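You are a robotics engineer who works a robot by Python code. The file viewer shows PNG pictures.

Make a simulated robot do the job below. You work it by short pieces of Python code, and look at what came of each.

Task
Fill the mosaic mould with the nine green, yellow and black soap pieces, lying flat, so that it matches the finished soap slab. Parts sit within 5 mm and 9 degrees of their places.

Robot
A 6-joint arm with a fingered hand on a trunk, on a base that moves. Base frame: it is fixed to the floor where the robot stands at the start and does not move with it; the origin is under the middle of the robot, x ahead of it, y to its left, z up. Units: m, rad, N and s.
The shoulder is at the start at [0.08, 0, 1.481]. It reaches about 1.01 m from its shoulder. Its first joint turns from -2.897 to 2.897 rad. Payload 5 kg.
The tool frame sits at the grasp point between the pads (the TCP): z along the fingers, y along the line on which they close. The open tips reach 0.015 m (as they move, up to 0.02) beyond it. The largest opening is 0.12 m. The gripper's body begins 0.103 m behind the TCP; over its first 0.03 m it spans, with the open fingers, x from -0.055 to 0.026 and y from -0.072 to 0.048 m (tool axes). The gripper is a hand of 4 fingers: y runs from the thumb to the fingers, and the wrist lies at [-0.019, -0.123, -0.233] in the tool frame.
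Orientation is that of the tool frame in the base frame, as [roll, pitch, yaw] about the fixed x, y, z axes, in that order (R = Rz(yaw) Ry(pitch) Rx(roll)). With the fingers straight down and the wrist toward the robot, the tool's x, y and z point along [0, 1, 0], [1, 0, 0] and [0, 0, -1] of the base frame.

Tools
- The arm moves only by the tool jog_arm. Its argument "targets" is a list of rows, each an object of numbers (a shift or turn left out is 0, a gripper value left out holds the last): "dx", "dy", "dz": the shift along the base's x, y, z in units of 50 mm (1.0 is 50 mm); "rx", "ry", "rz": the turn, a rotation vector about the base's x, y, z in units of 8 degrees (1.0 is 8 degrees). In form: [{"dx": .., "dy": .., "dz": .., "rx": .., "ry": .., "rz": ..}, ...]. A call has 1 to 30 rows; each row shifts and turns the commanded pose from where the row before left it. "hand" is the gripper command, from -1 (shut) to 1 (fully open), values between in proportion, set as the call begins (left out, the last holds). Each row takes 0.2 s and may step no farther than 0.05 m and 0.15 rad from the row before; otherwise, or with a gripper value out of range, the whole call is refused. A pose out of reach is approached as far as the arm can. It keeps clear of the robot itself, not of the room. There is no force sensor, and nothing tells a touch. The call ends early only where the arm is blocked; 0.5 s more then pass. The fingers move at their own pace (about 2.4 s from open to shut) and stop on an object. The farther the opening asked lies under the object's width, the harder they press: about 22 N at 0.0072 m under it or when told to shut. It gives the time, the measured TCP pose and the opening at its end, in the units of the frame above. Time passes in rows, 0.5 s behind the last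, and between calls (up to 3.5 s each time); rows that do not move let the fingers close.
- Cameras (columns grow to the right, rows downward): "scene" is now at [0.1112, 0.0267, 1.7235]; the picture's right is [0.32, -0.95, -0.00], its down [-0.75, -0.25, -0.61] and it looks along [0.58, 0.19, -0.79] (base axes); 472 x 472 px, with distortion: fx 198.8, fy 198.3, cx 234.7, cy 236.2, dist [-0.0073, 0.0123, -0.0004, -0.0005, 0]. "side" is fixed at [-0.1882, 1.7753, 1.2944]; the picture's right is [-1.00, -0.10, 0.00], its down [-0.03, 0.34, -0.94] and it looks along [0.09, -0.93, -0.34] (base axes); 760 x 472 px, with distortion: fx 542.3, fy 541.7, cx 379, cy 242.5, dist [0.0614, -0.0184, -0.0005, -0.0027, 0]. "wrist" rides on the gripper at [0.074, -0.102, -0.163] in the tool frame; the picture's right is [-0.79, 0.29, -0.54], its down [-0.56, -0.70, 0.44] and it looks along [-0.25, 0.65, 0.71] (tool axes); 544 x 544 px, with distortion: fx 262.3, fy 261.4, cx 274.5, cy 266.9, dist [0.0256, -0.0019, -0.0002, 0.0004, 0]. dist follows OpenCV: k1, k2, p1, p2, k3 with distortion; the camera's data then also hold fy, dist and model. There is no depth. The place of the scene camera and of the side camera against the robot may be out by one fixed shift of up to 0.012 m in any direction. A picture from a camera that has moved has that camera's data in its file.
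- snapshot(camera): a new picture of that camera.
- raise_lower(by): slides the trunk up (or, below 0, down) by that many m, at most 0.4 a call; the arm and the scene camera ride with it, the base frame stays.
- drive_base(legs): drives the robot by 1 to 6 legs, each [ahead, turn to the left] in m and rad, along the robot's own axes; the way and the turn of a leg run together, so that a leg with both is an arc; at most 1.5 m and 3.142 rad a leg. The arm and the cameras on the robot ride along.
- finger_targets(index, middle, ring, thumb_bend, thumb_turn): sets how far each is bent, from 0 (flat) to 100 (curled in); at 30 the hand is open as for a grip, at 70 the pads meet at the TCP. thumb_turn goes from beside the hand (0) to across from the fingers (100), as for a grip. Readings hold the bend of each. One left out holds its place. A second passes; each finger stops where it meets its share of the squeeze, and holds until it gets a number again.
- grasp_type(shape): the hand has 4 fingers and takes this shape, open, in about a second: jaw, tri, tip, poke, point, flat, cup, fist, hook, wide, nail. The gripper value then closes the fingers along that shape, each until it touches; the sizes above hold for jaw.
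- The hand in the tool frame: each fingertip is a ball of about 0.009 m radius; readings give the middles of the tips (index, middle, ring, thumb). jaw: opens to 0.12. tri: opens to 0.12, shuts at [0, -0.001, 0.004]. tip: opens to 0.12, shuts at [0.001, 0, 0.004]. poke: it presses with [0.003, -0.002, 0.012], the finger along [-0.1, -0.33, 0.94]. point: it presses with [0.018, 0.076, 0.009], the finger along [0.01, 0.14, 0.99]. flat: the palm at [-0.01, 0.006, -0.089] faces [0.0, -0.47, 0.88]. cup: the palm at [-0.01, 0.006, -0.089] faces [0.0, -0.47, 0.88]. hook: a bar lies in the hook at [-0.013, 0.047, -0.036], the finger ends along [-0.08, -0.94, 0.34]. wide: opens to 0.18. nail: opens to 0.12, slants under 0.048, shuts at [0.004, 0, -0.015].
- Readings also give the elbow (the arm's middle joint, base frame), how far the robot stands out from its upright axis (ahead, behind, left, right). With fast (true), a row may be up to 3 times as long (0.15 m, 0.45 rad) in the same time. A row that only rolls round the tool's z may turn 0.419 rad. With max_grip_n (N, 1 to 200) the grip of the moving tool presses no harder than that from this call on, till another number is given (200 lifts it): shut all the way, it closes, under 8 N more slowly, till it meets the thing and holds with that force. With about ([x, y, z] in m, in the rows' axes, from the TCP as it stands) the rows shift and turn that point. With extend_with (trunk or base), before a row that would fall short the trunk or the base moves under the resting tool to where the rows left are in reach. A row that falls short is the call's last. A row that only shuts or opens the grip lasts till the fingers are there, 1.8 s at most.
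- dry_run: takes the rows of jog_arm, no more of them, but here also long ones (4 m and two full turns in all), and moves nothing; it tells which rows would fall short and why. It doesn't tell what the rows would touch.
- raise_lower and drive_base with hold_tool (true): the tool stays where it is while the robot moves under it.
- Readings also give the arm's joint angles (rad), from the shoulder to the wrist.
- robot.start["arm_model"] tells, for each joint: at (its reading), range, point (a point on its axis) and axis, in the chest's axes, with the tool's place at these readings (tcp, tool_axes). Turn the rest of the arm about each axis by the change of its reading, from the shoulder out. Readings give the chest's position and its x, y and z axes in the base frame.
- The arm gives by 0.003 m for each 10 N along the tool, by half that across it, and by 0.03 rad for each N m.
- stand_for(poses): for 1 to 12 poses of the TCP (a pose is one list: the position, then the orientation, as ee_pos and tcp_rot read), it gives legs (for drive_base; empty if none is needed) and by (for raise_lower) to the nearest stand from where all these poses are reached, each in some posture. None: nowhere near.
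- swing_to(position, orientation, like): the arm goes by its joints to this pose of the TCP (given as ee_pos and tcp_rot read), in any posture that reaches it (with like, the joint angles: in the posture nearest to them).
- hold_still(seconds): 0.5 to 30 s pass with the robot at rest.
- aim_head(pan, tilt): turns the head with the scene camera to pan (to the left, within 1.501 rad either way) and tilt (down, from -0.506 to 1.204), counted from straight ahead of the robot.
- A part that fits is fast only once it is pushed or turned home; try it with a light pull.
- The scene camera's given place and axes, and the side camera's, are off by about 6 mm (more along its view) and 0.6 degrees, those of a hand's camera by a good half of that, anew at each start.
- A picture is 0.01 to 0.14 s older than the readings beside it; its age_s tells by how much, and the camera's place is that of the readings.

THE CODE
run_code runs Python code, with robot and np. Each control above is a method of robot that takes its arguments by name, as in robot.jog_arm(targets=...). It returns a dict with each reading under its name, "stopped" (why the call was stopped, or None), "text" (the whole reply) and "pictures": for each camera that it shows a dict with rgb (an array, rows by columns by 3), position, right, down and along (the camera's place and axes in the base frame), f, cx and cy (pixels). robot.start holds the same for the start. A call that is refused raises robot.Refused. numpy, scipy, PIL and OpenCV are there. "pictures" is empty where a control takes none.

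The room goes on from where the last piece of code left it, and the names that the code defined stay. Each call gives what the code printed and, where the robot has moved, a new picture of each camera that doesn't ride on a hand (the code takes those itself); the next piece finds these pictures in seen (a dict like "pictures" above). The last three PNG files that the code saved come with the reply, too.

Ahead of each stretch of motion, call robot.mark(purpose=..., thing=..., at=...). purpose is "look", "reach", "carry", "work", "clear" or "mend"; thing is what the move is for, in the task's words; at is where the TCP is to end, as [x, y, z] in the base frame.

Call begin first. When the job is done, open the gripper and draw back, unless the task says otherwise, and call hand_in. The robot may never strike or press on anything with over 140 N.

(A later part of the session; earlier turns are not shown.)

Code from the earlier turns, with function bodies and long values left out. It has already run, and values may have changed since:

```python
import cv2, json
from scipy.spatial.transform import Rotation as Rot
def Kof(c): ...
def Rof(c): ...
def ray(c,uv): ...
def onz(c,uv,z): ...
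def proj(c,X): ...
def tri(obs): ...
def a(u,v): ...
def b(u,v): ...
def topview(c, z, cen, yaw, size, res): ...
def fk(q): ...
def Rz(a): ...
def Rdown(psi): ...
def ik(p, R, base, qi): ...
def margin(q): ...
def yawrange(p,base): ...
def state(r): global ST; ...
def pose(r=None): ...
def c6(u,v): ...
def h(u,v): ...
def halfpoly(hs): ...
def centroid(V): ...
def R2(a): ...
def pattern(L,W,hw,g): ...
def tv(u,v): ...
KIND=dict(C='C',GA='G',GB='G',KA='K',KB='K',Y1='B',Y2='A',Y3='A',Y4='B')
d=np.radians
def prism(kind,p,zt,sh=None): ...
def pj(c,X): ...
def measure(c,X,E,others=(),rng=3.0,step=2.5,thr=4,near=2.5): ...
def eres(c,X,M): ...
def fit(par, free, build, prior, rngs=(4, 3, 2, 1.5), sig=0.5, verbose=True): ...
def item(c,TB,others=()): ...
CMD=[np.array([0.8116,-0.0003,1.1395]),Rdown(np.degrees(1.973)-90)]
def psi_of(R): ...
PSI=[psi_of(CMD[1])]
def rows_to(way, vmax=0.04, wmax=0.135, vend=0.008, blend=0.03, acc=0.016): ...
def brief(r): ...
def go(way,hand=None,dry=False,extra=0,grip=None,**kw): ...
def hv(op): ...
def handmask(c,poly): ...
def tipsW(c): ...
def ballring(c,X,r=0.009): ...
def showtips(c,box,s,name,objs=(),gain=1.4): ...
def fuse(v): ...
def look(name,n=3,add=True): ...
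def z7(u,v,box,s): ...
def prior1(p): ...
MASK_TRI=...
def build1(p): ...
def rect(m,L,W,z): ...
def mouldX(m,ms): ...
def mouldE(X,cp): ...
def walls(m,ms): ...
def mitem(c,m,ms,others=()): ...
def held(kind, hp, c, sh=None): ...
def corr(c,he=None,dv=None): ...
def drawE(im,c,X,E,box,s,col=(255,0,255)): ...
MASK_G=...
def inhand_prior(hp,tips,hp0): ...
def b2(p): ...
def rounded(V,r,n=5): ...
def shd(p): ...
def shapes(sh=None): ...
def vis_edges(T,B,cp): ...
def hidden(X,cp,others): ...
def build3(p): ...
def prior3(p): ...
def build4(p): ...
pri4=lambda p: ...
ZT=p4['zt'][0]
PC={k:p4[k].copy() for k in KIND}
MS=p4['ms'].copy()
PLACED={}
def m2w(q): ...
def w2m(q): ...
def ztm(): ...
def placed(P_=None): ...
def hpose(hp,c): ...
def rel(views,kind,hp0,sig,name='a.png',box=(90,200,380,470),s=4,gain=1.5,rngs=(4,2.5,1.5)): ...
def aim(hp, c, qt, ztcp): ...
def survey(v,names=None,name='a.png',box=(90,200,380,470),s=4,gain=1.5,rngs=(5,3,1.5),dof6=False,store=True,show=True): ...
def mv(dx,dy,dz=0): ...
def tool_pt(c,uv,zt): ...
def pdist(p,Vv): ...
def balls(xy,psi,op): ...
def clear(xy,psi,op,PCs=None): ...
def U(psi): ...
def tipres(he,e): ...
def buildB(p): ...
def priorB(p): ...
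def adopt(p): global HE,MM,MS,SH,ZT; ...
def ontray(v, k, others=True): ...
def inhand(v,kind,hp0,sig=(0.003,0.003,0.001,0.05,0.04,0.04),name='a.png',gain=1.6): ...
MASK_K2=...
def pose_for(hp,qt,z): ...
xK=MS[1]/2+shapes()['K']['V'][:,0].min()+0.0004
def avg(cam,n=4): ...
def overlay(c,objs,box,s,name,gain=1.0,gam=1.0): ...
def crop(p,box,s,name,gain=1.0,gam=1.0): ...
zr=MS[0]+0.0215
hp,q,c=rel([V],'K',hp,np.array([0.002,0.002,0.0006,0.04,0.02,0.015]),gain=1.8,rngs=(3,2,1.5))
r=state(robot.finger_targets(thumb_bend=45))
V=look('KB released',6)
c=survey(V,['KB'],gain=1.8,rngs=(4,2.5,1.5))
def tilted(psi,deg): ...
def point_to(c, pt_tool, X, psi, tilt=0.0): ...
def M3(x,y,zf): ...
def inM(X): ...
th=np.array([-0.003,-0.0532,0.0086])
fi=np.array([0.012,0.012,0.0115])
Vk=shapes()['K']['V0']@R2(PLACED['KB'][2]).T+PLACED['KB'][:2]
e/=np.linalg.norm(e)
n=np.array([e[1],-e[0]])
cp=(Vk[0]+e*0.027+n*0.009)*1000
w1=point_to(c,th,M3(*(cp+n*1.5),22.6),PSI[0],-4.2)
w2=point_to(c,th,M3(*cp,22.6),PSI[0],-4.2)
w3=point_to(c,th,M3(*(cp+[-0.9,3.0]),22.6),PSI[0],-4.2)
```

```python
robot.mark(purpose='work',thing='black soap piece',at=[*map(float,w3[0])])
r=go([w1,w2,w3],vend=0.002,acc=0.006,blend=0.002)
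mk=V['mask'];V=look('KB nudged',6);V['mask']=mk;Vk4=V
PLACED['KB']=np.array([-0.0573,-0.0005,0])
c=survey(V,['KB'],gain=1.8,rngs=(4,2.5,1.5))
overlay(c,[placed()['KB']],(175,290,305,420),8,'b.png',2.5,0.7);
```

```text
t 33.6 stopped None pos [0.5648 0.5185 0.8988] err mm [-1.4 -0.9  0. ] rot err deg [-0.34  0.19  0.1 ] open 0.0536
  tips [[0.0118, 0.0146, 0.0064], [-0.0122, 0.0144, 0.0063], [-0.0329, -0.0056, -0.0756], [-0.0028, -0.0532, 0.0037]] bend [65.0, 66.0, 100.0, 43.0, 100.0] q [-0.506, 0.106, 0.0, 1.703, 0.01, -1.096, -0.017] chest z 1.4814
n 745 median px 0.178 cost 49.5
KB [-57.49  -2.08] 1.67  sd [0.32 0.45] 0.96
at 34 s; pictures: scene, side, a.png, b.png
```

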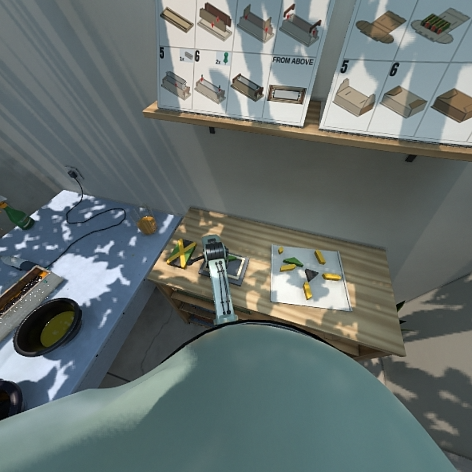

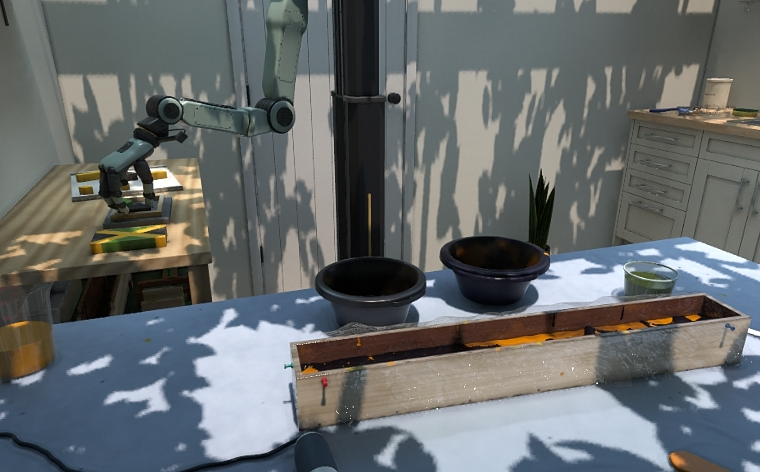

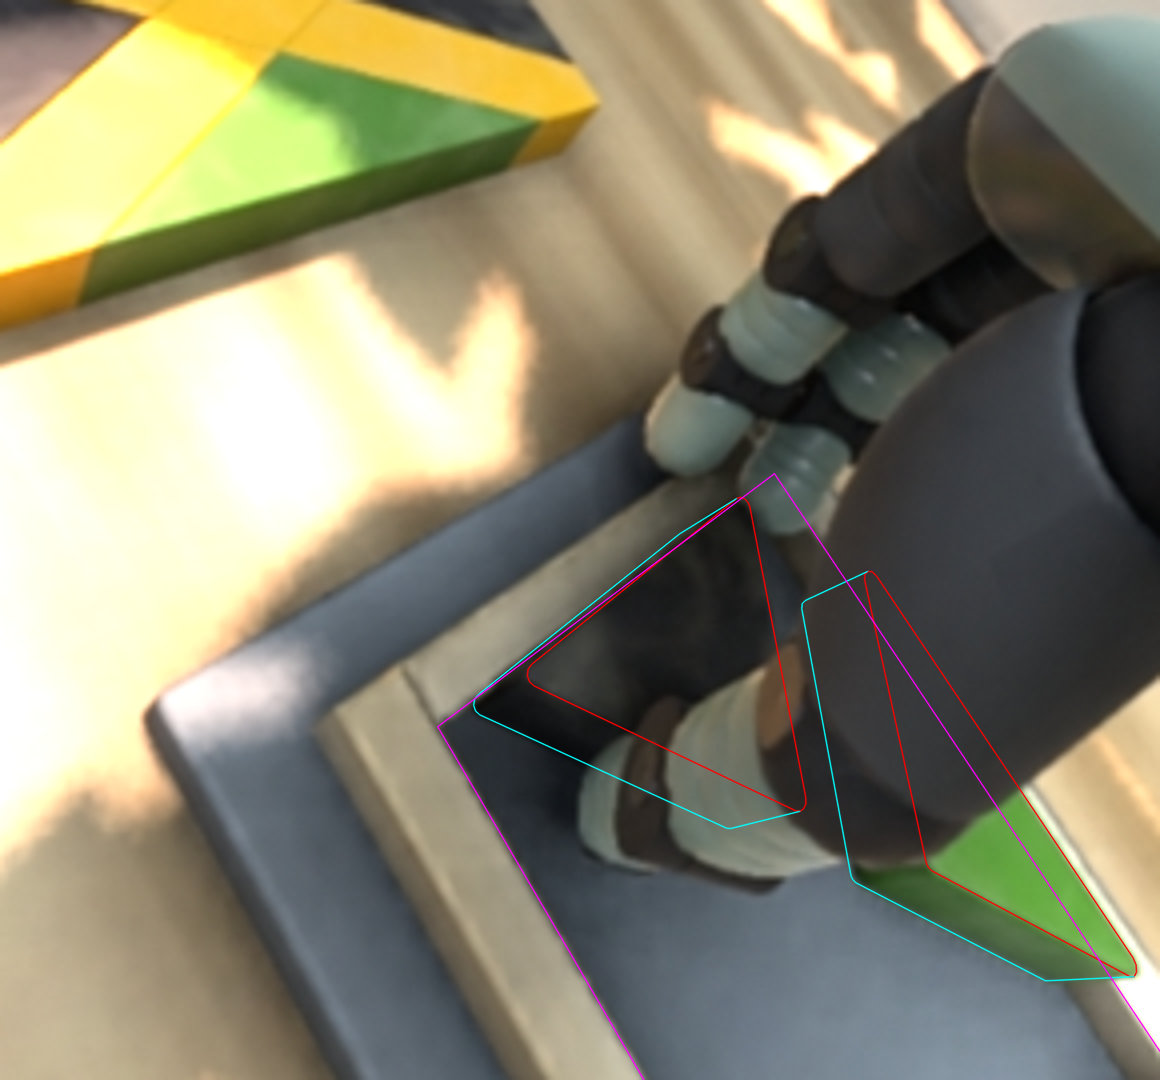

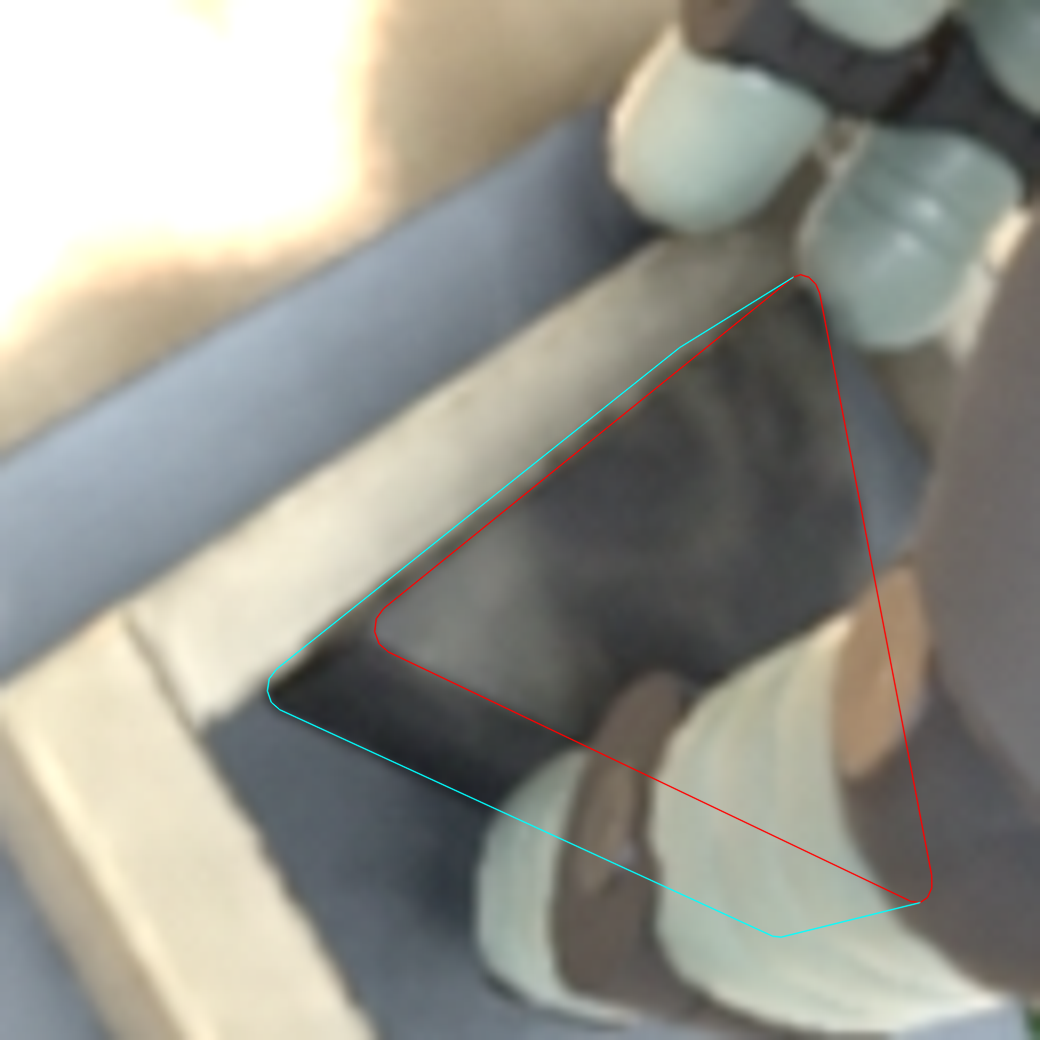

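```python
def cur(dp=np.zeros(3),dpsi=0): return (CMD[0]+dp,PSI[0]+dpsi,Rot.from_matrix(CMD[1]@Rdown(PSI[0]).T).as_rotvec())
r=go([cur(mv(0.2,2.3))],vend=0.002,acc=0.003)
V=look('KB nudged2',6);V['mask']=mk;Vk5=V
PLACED['KB']=np.array([-0.0573,-0.0005,0])
c=survey(V,['KB'],gain=1.8,rngs=(3,2,1.5))
overlay(c,[placed()['KB']],(175,290,305,420),8,'b.png',2.5,0.7);
```

```text
t 34.5 stopped None pos [0.5671 0.5192 0.8989] err mm [-1.3 -1.   0.1] rot err deg [-0.25  0.12 -0.07] open 0.0526
  tips [[0.0118, 0.0146, 0.0064], [-0.012, 0.0148, 0.006], [-0.0329, -0.0056, -0.0756], [-0.002, -0.0526, 0.0042]] bend [65.0, 65.0, 100.0, 44.0, 100.0] q [-0.503, 0.11, 0.0, 1.698, 0.014, -1.096, -0.021] chest z 1.4814
n 745 median px 0.173 cost 46.1
KB [-57.37   0.02] 0.53  sd [0.33 0.42] 0.89
at 34 s; pictures: scene, side, a.png, b.png
```

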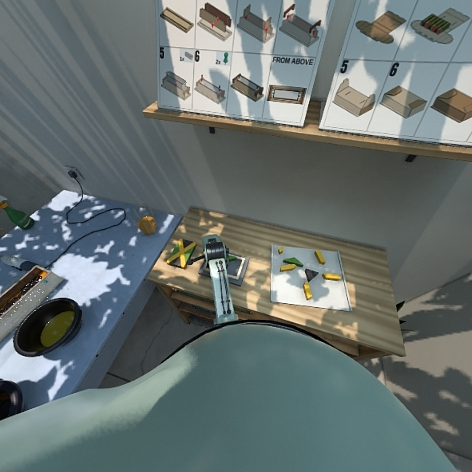

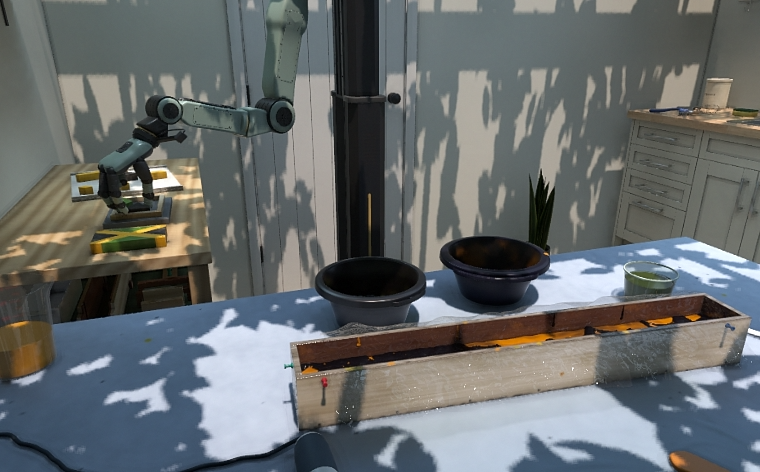

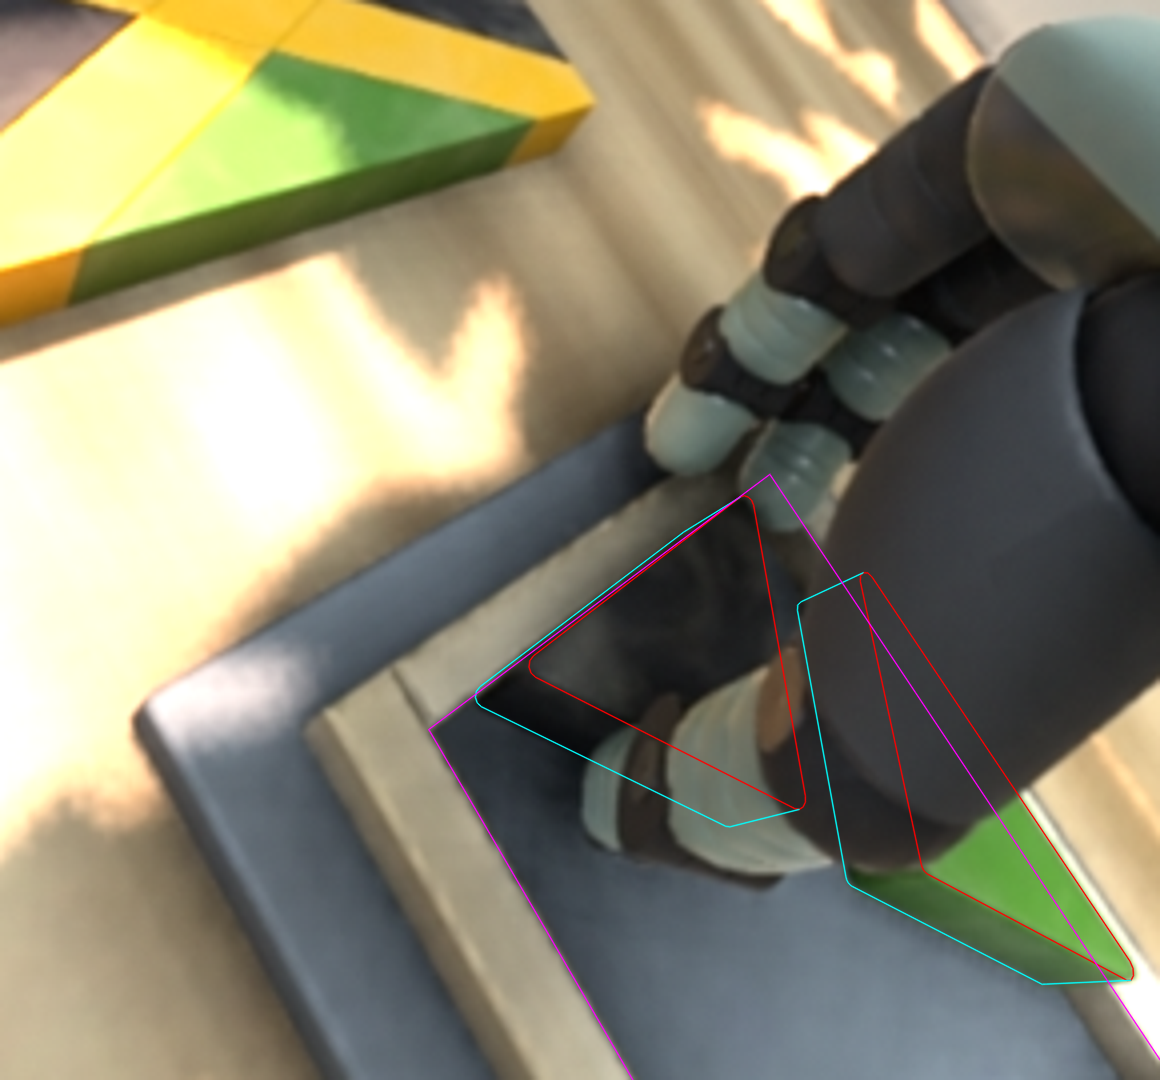

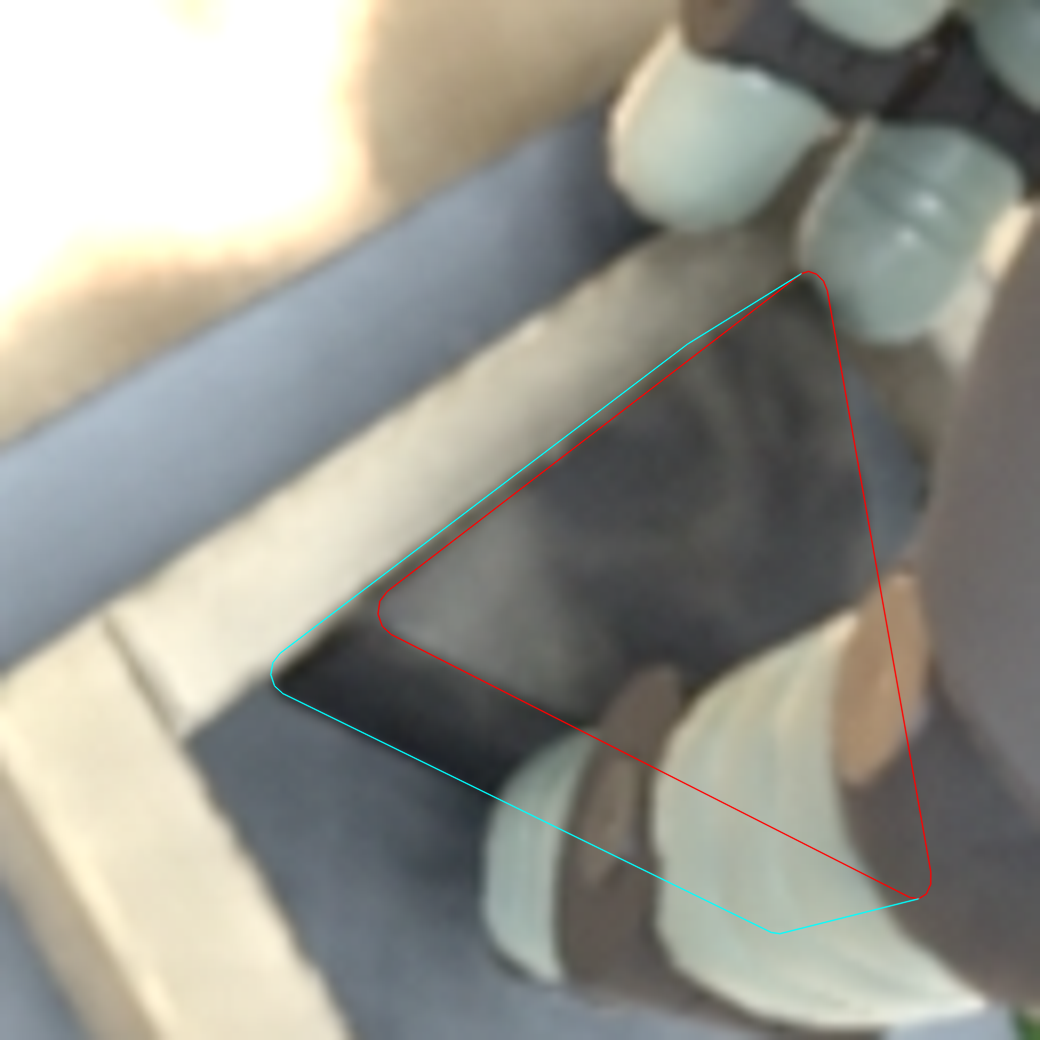

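```python
del PC['KB']
OFF=np.array([-0.0007,0.0004,0.0])
g=PC['GA'];a_=np.degrees(g[2]);u=U(a_);s_=U(a_-90)
TH=np.array([0,-0.040,0.0088])
def thumb_at(xy,psi,ztcp,th=TH): return np.r_[np.array(xy)-(Rdown(psi)@th)[:2],ztcp]
bxy=g[:2]-u*(0.0106+0.0125)-s_*0.028
print({k:round(1000*(pdist(bxy,prism(KIND[k],PC[k],ZT)[0][:,:2])-0.009),1) for k in('GA','Y4')})
ps=12.0
tgt=thumb_at(bxy,ps,ZT+0.045);print(tgt,clear(tgt[:2],ps,0.058))
robot.mark(purpose='reach',thing='green soap piece',at=[*map(float,tgt[:2]),float(ZT+0.003)])
p=CMD[0].copy();rv=cur()[2]
r=go([(p+mv(1.5,-2.5,1),PSI[0],rv),(p+mv(2,-3,48),PSI[0]),(tgt+[-0.025,0.03,0.022],ps+4),(tgt-OFF,ps)],blend=0.03,acc=0.012)
V=look('GA hover2');V['mask']=mk
showtips(corr(V),(0,0,544,544),2,'a.png',[prism(KIND[k],PC[k],ZT) for k in PC],1.0)
```

```text
{'GA': np.float64(3.5), 'Y4': np.float64(0.3)}
[0.8173 0.2256 0.9208] {'GA': array([33.1, 21.7,  1.5]), 'Y4': array([69.6, 60.4,  1.9])}
t 37.6 stopped None pos [0.8179 0.2254 0.9195] err mm [-0.1  0.2 -1.3] rot err deg [0.11 0.29 0.33] open 0.0493
  tips [[0.0118, 0.0146, 0.0064], [-0.012, 0.0148, 0.006], [-0.0329, -0.0056, -0.0756], [-0.0007, -0.0492, 0.004]] bend [65.0, 65.0, 100.0, 47.0, 100.0] q [0.161, 0.255, 0.0, 1.597, -0.014, -1.21, 0.03] chest z 1.4814
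at 38 s; pictures: scene, side, a.png
```

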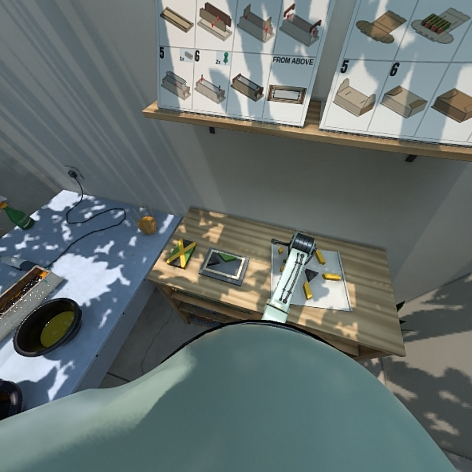

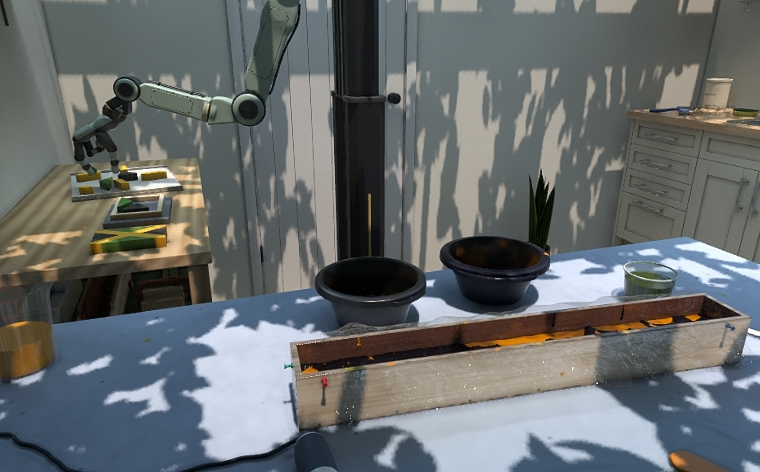

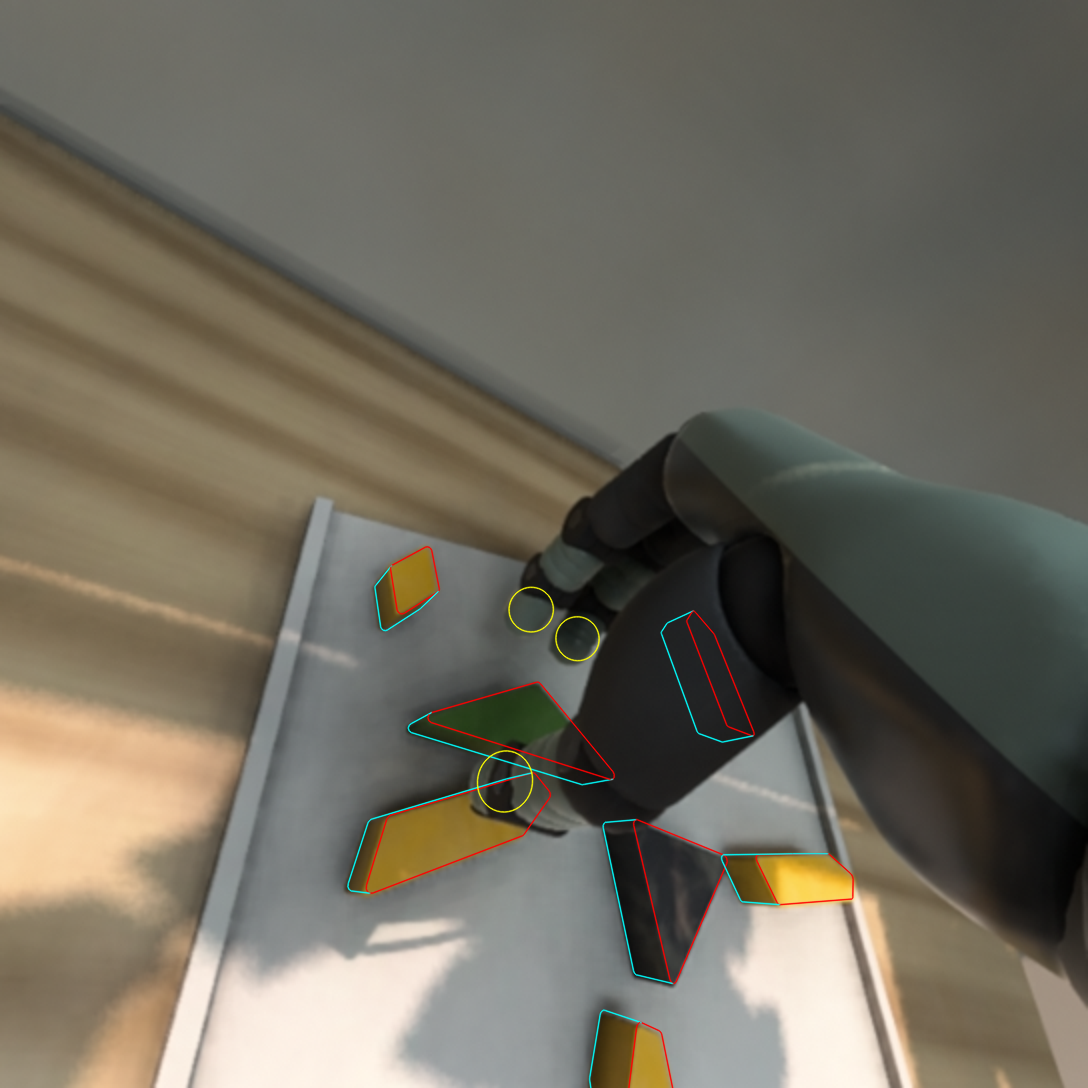

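```python
def pushsim(q,b0,dirn,dist,cc=0.021,mu=0.7):
    q=q.copy();b_=np.array(b0,float);V0=shapes()['G']['V']
    for i in range(int(dist/0.0002)):
        b_=b_+dirn*0.0002;u_=np.array([np.cos(q[2]),np.sin(q[2])]);gap=(q[:2]-b_)@u_-0.0106-0.009
        if gap>0:continue
        r_=b_+u_*0.009-q[:2];v=dirn*0.0002
        A=np.eye(2)+np.outer([-r_[1],r_[0]],[-r_[1],r_[0]])/cc**2
        f=np.linalg.solve(A,v);t_=np.array([-u_[1],u_[0]])
        if abs(f@t_)>mu*(f@u_):
            f=u_+t_*mu*np.sign(f@t_);f*=(v@u_)/((A@f)@u_)
        q[:2]+=f;q[2]+=(r_[0]*f[1]-r_[1]*f[0])/cc**2
    return q,b_
b0=g[:2]-u*(0.0106+0.0125)-s_*0.039
print({k:round(1000*(pdist(b0,prism(KIND[k],PC[k],ZT)[0][:,:2])-0.009),1) for k in('GA','Y4')})
Y4p=prism('B',PC['Y4'],ZT)[0][:,:2]
for ang in(-30,-15,0,15):
  for dist in(0.025,0.032,0.04):
    q,b_=pushsim(g,b0,U(a_+ang),dist);P_=dict(PC);P_['GA']=q;ps=np.degrees(q[2]);Gp=prism('G',q,ZT)[0][:,:2]
    print(ang,dist,round(ps),clear(q[:2]+U(ps)*0.003,ps,0.038,P_),'to bar',round(1000*min(min(pdist(x,Y4p) for x in Gp),min(pdist(x,Gp) for x in Y4p)),1),'s',round(1000*(b_-q[:2])@U(ps-90)))
```

```text
{'GA': np.float64(3.5), 'Y4': np.float64(5.2)}
-30 0.025 0 {'GA': array([5.2, 5.1, 5.4]), 'Y4': array([47.7, 44.5, -5.3])} to bar 11.8 s -28
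-30 0.032 -8 {'GA': array([5.2, 5.1, 5.4]), 'Y4': array([50. , 46.3, -2.1])} to bar 13.6 s -26
-30 0.04 -18 {'GA': array([5.2, 5.1, 5.4]), 'Y4': array([52.7, 47.4,  2.5])} to bar 13.8 s -25
-15 0.025 -1 {'GA': array([5.2, 5.1, 5.4]), 'Y4': array([47.2, 43.3, -4.6])} to bar 10.6 s -33
-15 0.032 -10 {'GA': array([5.2, 5.1, 5.4]), 'Y4': array([48.9, 43.6, -0.3])} to bar 10.9 s -31
-15 0.04 -20 {'GA': array([5.2, 5.1, 5.4]), 'Y4': array([50.6, 43.4,  5.5])} to bar 8.7 s -30
0 0.025 -2 {'GA': array([5.2, 5.1, 5.4]), 'Y4': array([46.7, 41.2, -3.1])} to bar 8.6 s -35
0 0.032 -9 {'GA': array([5.2, 5.1, 5.4]), 'Y4': array([47.8, 40.9,  1.3])} to bar 7.9 s -35
0 0.04 -18 {'GA': array([5.2, 5.1, 5.4]), 'Y4': array([48.7, 40.3,  6. ])} to bar 5.4 s -36
15 0.025 0 {'GA': array([5.2, 5.1, 5.4]), 'Y4': array([45.9, 39.7, -3.5])} to bar 7.0 s -39
15 0.032 -6 {'GA': array([5.2, 5.1, 5.4]), 'Y4': array([46.6, 39.2, -0.2])} to bar 6.2 s -41
15 0.04 -12 {'GA': array([5.2, 5.1, 5.4]), 'Y4': array([47. , 38.6,  3.2])} to bar 4.7 s -44
at 38 s; pictures: none, as the robot has not moved
```

```python
dirn=U(a_-3);zp=ZT+0.001
for dist,ps in[(0,12),(0.013,5),(0.026,-3),(0.04,-10)]:
    q,b_=pushsim(g,b0,dirn,dist);P_=dict(PC);P_['GA']=q;t_=thumb_at(b_,ps,zp);print(dist,np.degrees(q[2]).round(),clear(t_[:2],ps,0.06,P_))
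q_,hp_,c=ontray(V,'GA');OFF=0.5*OFF+0.5*(c['tcp']-CMD[0])
t0_=thumb_at(b0,12,zp);t1_=thumb_at(b0+dirn*0.04,-10,zp)
r=go([(t0_+[0,0,0.028]-OFF,12),(t0_-OFF,12)],hand=hv(0.058),acc=0.005,vend=0.005,blend=0.005)
print(r['fingertips'])
if abs(r['ee_pos'][2]-zp)<0.0025:
    robot.mark(purpose='work',thing='green soap piece',at=[*map(float,t1_)])
    r=go([(t1_-OFF,-10)],vmax=0.01,wmax=0.1,acc=0.004,vend=0.004)
    PC['GA']=q
V=look('GA pushed');handmask(V,MASK_TRI);V['mask']|=mk
showtips(corr(V),(100,200,400,500),4,'a.png',[prism(KIND[k],PC[k],ZT) for k in PC],1.2)
```

```text
0 23.0 {'GA': array([39.6, 25.1,  2.5]), 'Y4': array([74.9, 63.2,  6. ])}
0.013 12.0 {'GA': array([44.1, 30.7, -0.9])}
0.026 -3.0 {'GA': array([47.4, 35.7, -0.9])}
0.04 -18.0 {'GA': array([51.1, 42.4, -0.9])}
n 314 median px 0.09 cost 7.5
GA [0.8103 0.2006 0.4008] moved mm [-0.1  0.2] deg 0.1 hp [-22.2 -12.8  44. ] 10.7 act-cmd [ 0.3 -0.3 -1. ]
t 39.1 stopped None pos [0.8125 0.2363 0.8769] err mm [-0.8  0.7 -0.4] rot err deg [0.06 0.28 0.33] open 0.0578
  tips [[0.012, 0.0379, 0.0049], [-0.0111, 0.0383, 0.0047], [-0.032, -0.0079, -0.0664], [0.0006, -0.0394, 0.003]] bend [50.0, 51.0, 95.0, 52.0, 100.0] q [0.134, 0.241, 0.0, 1.491, -0.033, -1.089, 0.059] chest z 1.48
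[[0.012, 0.0379, 0.0049], [-0.0111, 0.0383, 0.0047], [-0.032, -0.0079, -0.0664], [0.0006, -0.0394, 0.003]]
t 40.6 stopped None pos [0.8509 0.2351 0.8773] err mm [-0.3  1.2  0. ] rot err deg [0.06 0.02 0.1 ] open 0.0576
  tips [[0.012, 0.0379, 0.0049], [-0.0111, 0.0383, 0.0047], [-0.032, -0.0079, -0.0664], [0.0006, -0.0394, 0.003]] bend [50.0, 51.0, 95.0, 52.0, 100.0] q [0.065, 0.347, 0.0, 1.335, -0.33, -1.122, 0.569] chest z 1.48
at 41 s; pictures: scene, side, a.png
```

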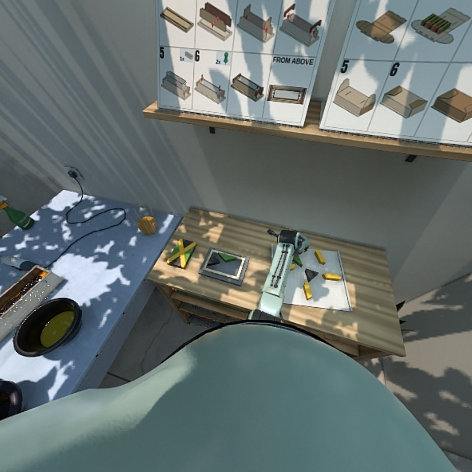

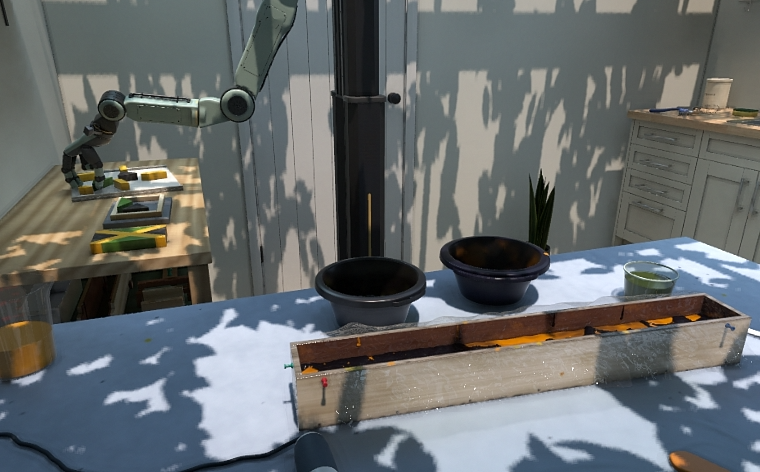

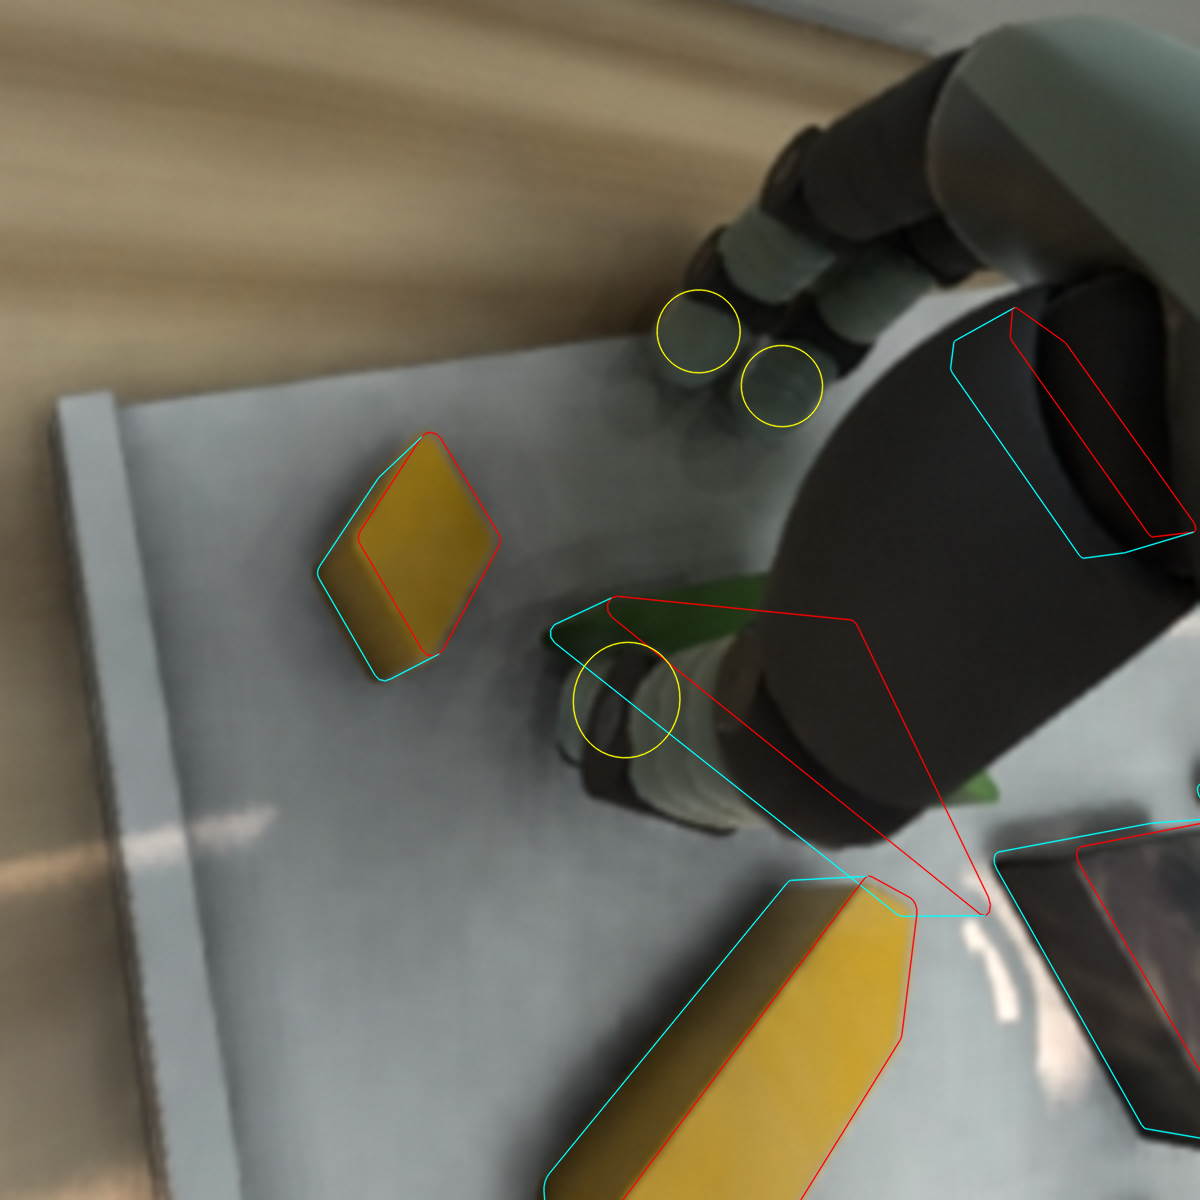

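```python
c=corr(V);pp=onz(c,[z7(612,603,(100,200),4),z7(993,794,(100,200),4)],ZT);print(pp,np.linalg.norm(pp[0]-pp[1]))
e=(pp[1]-pp[0])[:2];e/=np.linalg.norm(e);u=np.array([-e[1],e[0]])
PC['GA']=np.r_[pp.mean(0)[:2]+u*(0.0106-0.002),np.arctan2(u[1],u[0])]
m_=np.zeros((544,544),np.uint8)
cv2.fillPoly(m_,[(np.array([(960,40),(760,170),(650,320),(660,400),(790,470),(760,580),(745,630),(650,638),(560,668),(545,750),(580,810),(730,845),(860,858),(950,815),(985,770),(1200,620),(1800,1300),(1800,0)])/4+[100,200]).astype(np.int32)],1);V['mask']=m_>0
q_,hp_,c=ontray(V,'GA');PC['GA']=q_
ps=np.degrees(q_[2]);print(ps,clear(q_[:2]+U(ps)*0.003,ps,0.044))
showtips(c,(200,300,380,460),6,'a.png',[prism(KIND[k],PC[k],ZT) for k in PC],1.8)
```

```text
[[0.8258 0.2487 0.8758]
 [0.8164 0.1585 0.8758]] 0.09066282423166813
n 405 median px 0.146 cost 17.6
GA [ 0.8301  0.2027 -0.0714] moved mm [0.5 0. ] deg 1.9 hp [-34.1 -16.1   1.2] 5.6 act-cmd [ 0.5 -0.3 -0.2]
-4.089548530002891 {'GA': array([7.8, 7.6, 8.4]), 'Y4': array([63.4, 58.2,  6.5])}
at 41 s; pictures: a.png
```

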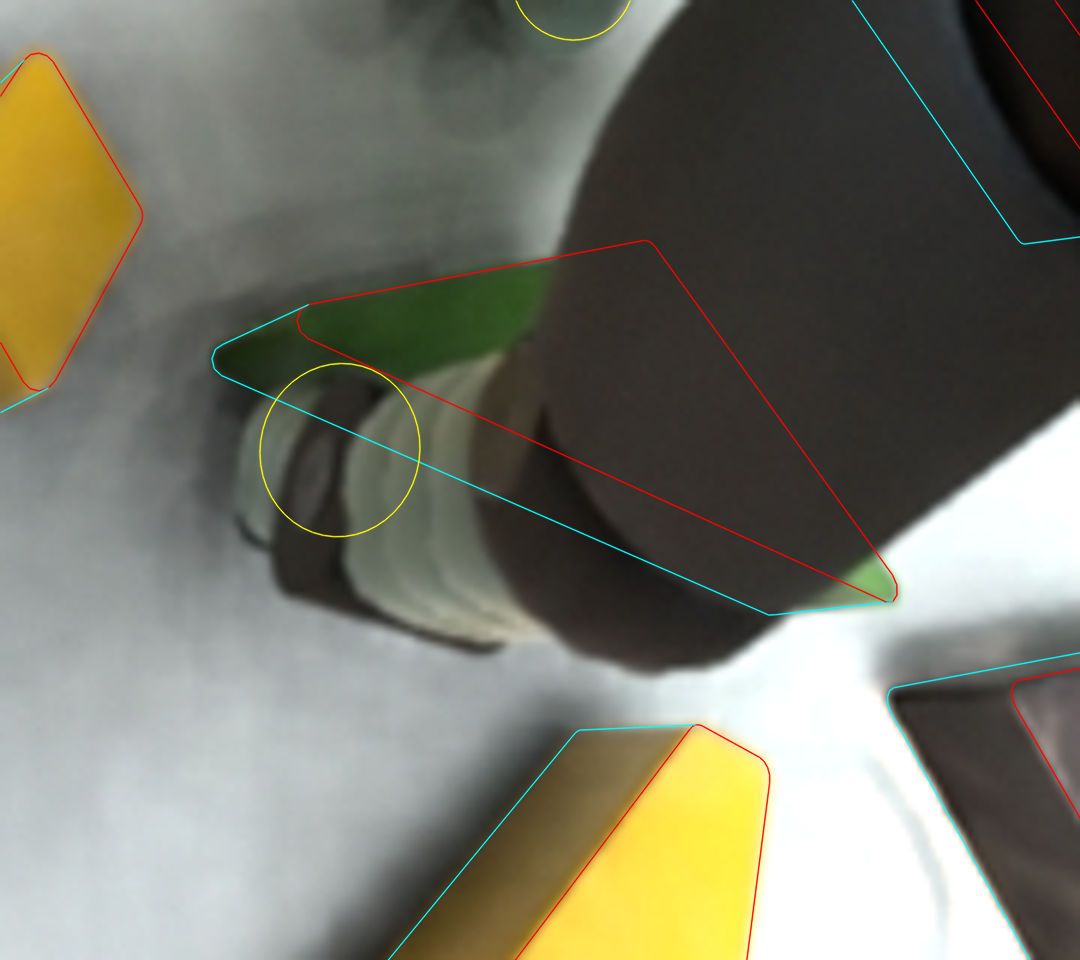

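```python
OFF=0.5*OFF+0.5*(c['tcp']-CMD[0])
u=U(ps);tgt=np.r_[q_[:2]+u*0.0078,ZT+0.0068];print(clear(tgt[:2],ps,0.058))
robot.mark(purpose='reach',thing='green soap piece',at=[*map(float,tgt)])
r=go([(CMD[0]+np.r_[-u*0.006,0.003],PSI[0]),(tgt-OFF,ps)],vend=0.006,acc=0.01,blend=0.008)
r=go([cur()],hand=-1,grip=8)
V=look('GA gripped',add=False);Vg=V;handmask(V,MASK_G)
PC['GA'][:2]+=u*0.001
q_,hp,c=ontray(V,'GA')
showtips(c,(200,250,360,410),6,'a.png',[prism('G',q_,ZT)],1.6)
```

```text
{'GA': array([18.2, 18.1, 10.6]), 'Y4': array([74.4, 70. ,  5.1])}
t 41.9 stopped None pos [0.8371 0.2034 0.8819] err mm [-0.7  1.1 -1. ] rot err deg [-0.06 -0.09  0.26] open 0.0576
  tips [[0.012, 0.0379, 0.0049], [-0.0111, 0.0383, 0.0047], [-0.032, -0.0079, -0.0664], [0.0006, -0.0394, 0.003]] bend [50.0, 51.0, 95.0, 52.0, 100.0] q [0.14, 0.278, 0.0, 1.452, -0.22, -1.115, 0.363] chest z 1.48
t 44.0 stopped None pos [0.8374 0.2036 0.882 ] err mm [-0.4  1.3 -0.9] rot err deg [-0.08 -0.26  0.21] open 0.0215
  tips [[0.0118, 0.0185, 0.0048], [-0.0127, 0.0179, 0.0057], [-0.0332, -0.0082, -0.0669], [-0.0004, -0.0244, 0.0048]] bend [64.0, 64.0, 96.0, 61.0, 100.0] q [0.14, 0.278, 0.0, 1.45, -0.22, -1.117, 0.365] chest z 1.48
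n 457 median px 0.111 cost 14.1
GA [ 0.8315  0.2028 -0.0822] moved mm [0.4 0.2] deg -0.6 hp [-0.3 -6.5  6.5] -0.8 act-cmd [ 0.3  0.4 -0.6]
at 44 s; pictures: scene, side, a.png
```

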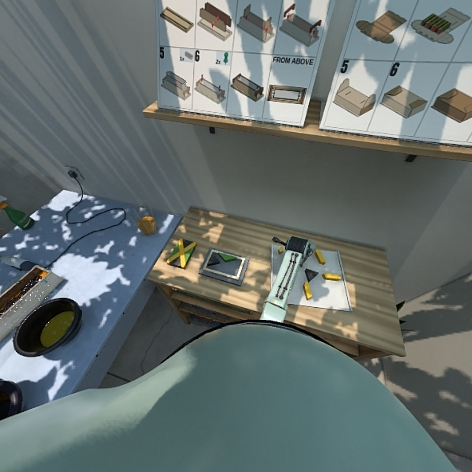

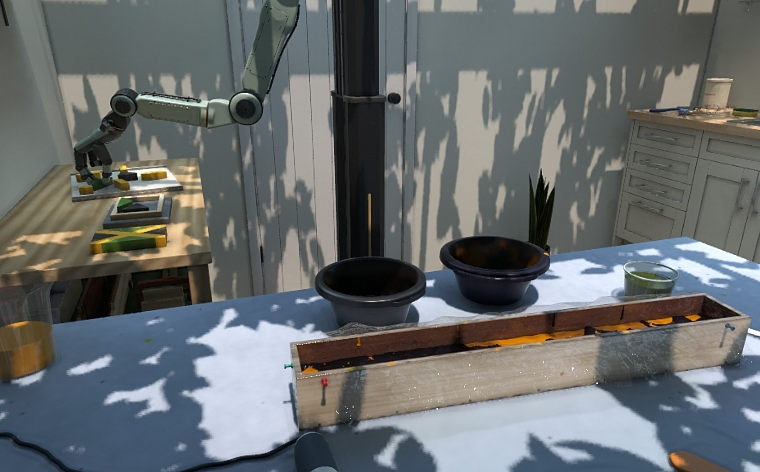

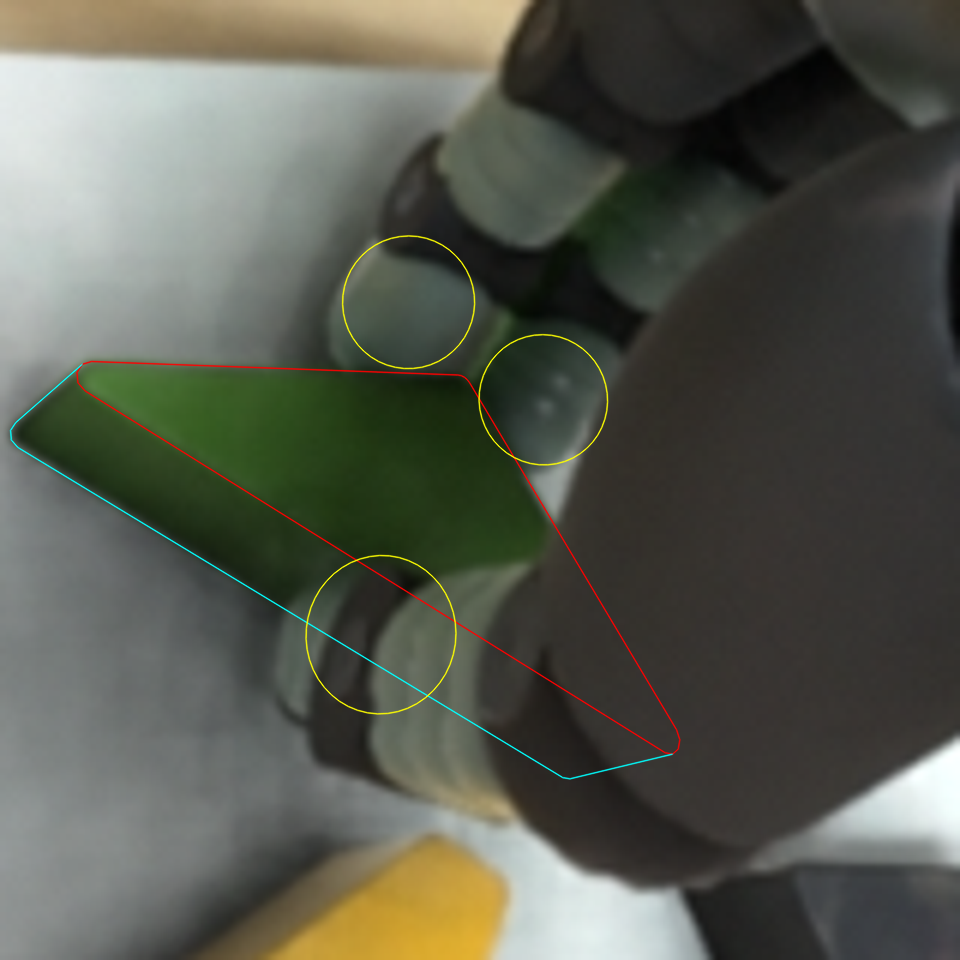

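```python
del PC['GA'];yG=0.0361
t_,ps=pose_for(hp,[0,-yG+0.003,np.pi/2],0.918);print(t_,ps)
robot.mark(purpose='carry',thing='green soap piece',at=[*map(float,t_[:2]),0.898])
p=CMD[0].copy()
r=go([(p+[0,0,0.06],PSI[0]),(t_+[0.012,-0.012,0.028],ps-1),(t_-OFF,ps)],blend=0.035,acc=0.012)
V=look('GA over slot',5);Va1=V
MASK_G2=np.array([(680,400),(575,485),(530,550),(506,596),(508,620),(555,622),(570,650),(585,660),(578,684),(540,684),(495,695),(486,735),(520,775),(600,808),(660,795),(790,715),(860,880),(1088,1000),(1088,400)])/2
handmask(V,MASK_G2)
hp,q,c=rel([V],'G',hp,np.array([0.003,0.004,0.001,0.06,0.03,0.03]),gain=1.8,rngs=(6,3,1.5),box=(90,150,380,440))
```

```text
[0.5554 0.4321 0.918 ] 23.825979199710474
t 47.3 stopped None pos [0.5538 0.4336 0.9176] err mm [-1.4  1.4 -0.8] rot err deg [-0.28 -0.08 -0.15] open 0.0207
  tips [[0.011, 0.017, 0.0053], [-0.0124, 0.0169, 0.0047], [-0.0329, -0.0055, -0.0787], [0.0004, -0.0248, 0.0033]] bend [64.0, 64.0, 100.0, 61.0, 100.0] q [-0.559, -0.01, 0.0, 1.922, -0.33, -1.354, 0.525] chest z 1.48
n 644 median px 0.179 cost 40.7
hp mm [-0.1 -6.2  6.3] deg [-0.3  0.7 -0.5] sd [0.3 0.5 0.9] [0.8 0.7 1.3] dv [ 1.3  0.2 -0.8 -1.   1.2 -0.3]
in mould frame mm [ -0.9  -32.26] yaw 90.36 bottom over floor 24.4 25.7 act-cmd [ 0.4  0.8 -0.7]
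tips in mould frame [array([-12.3,  -9.1,  39.4]), array([11.1, -9. , 40.1]), array([ -1.2, -50.8,  41.5])] (z: ball bottom over floor)
at 47 s; pictures: scene, side, a.png
```

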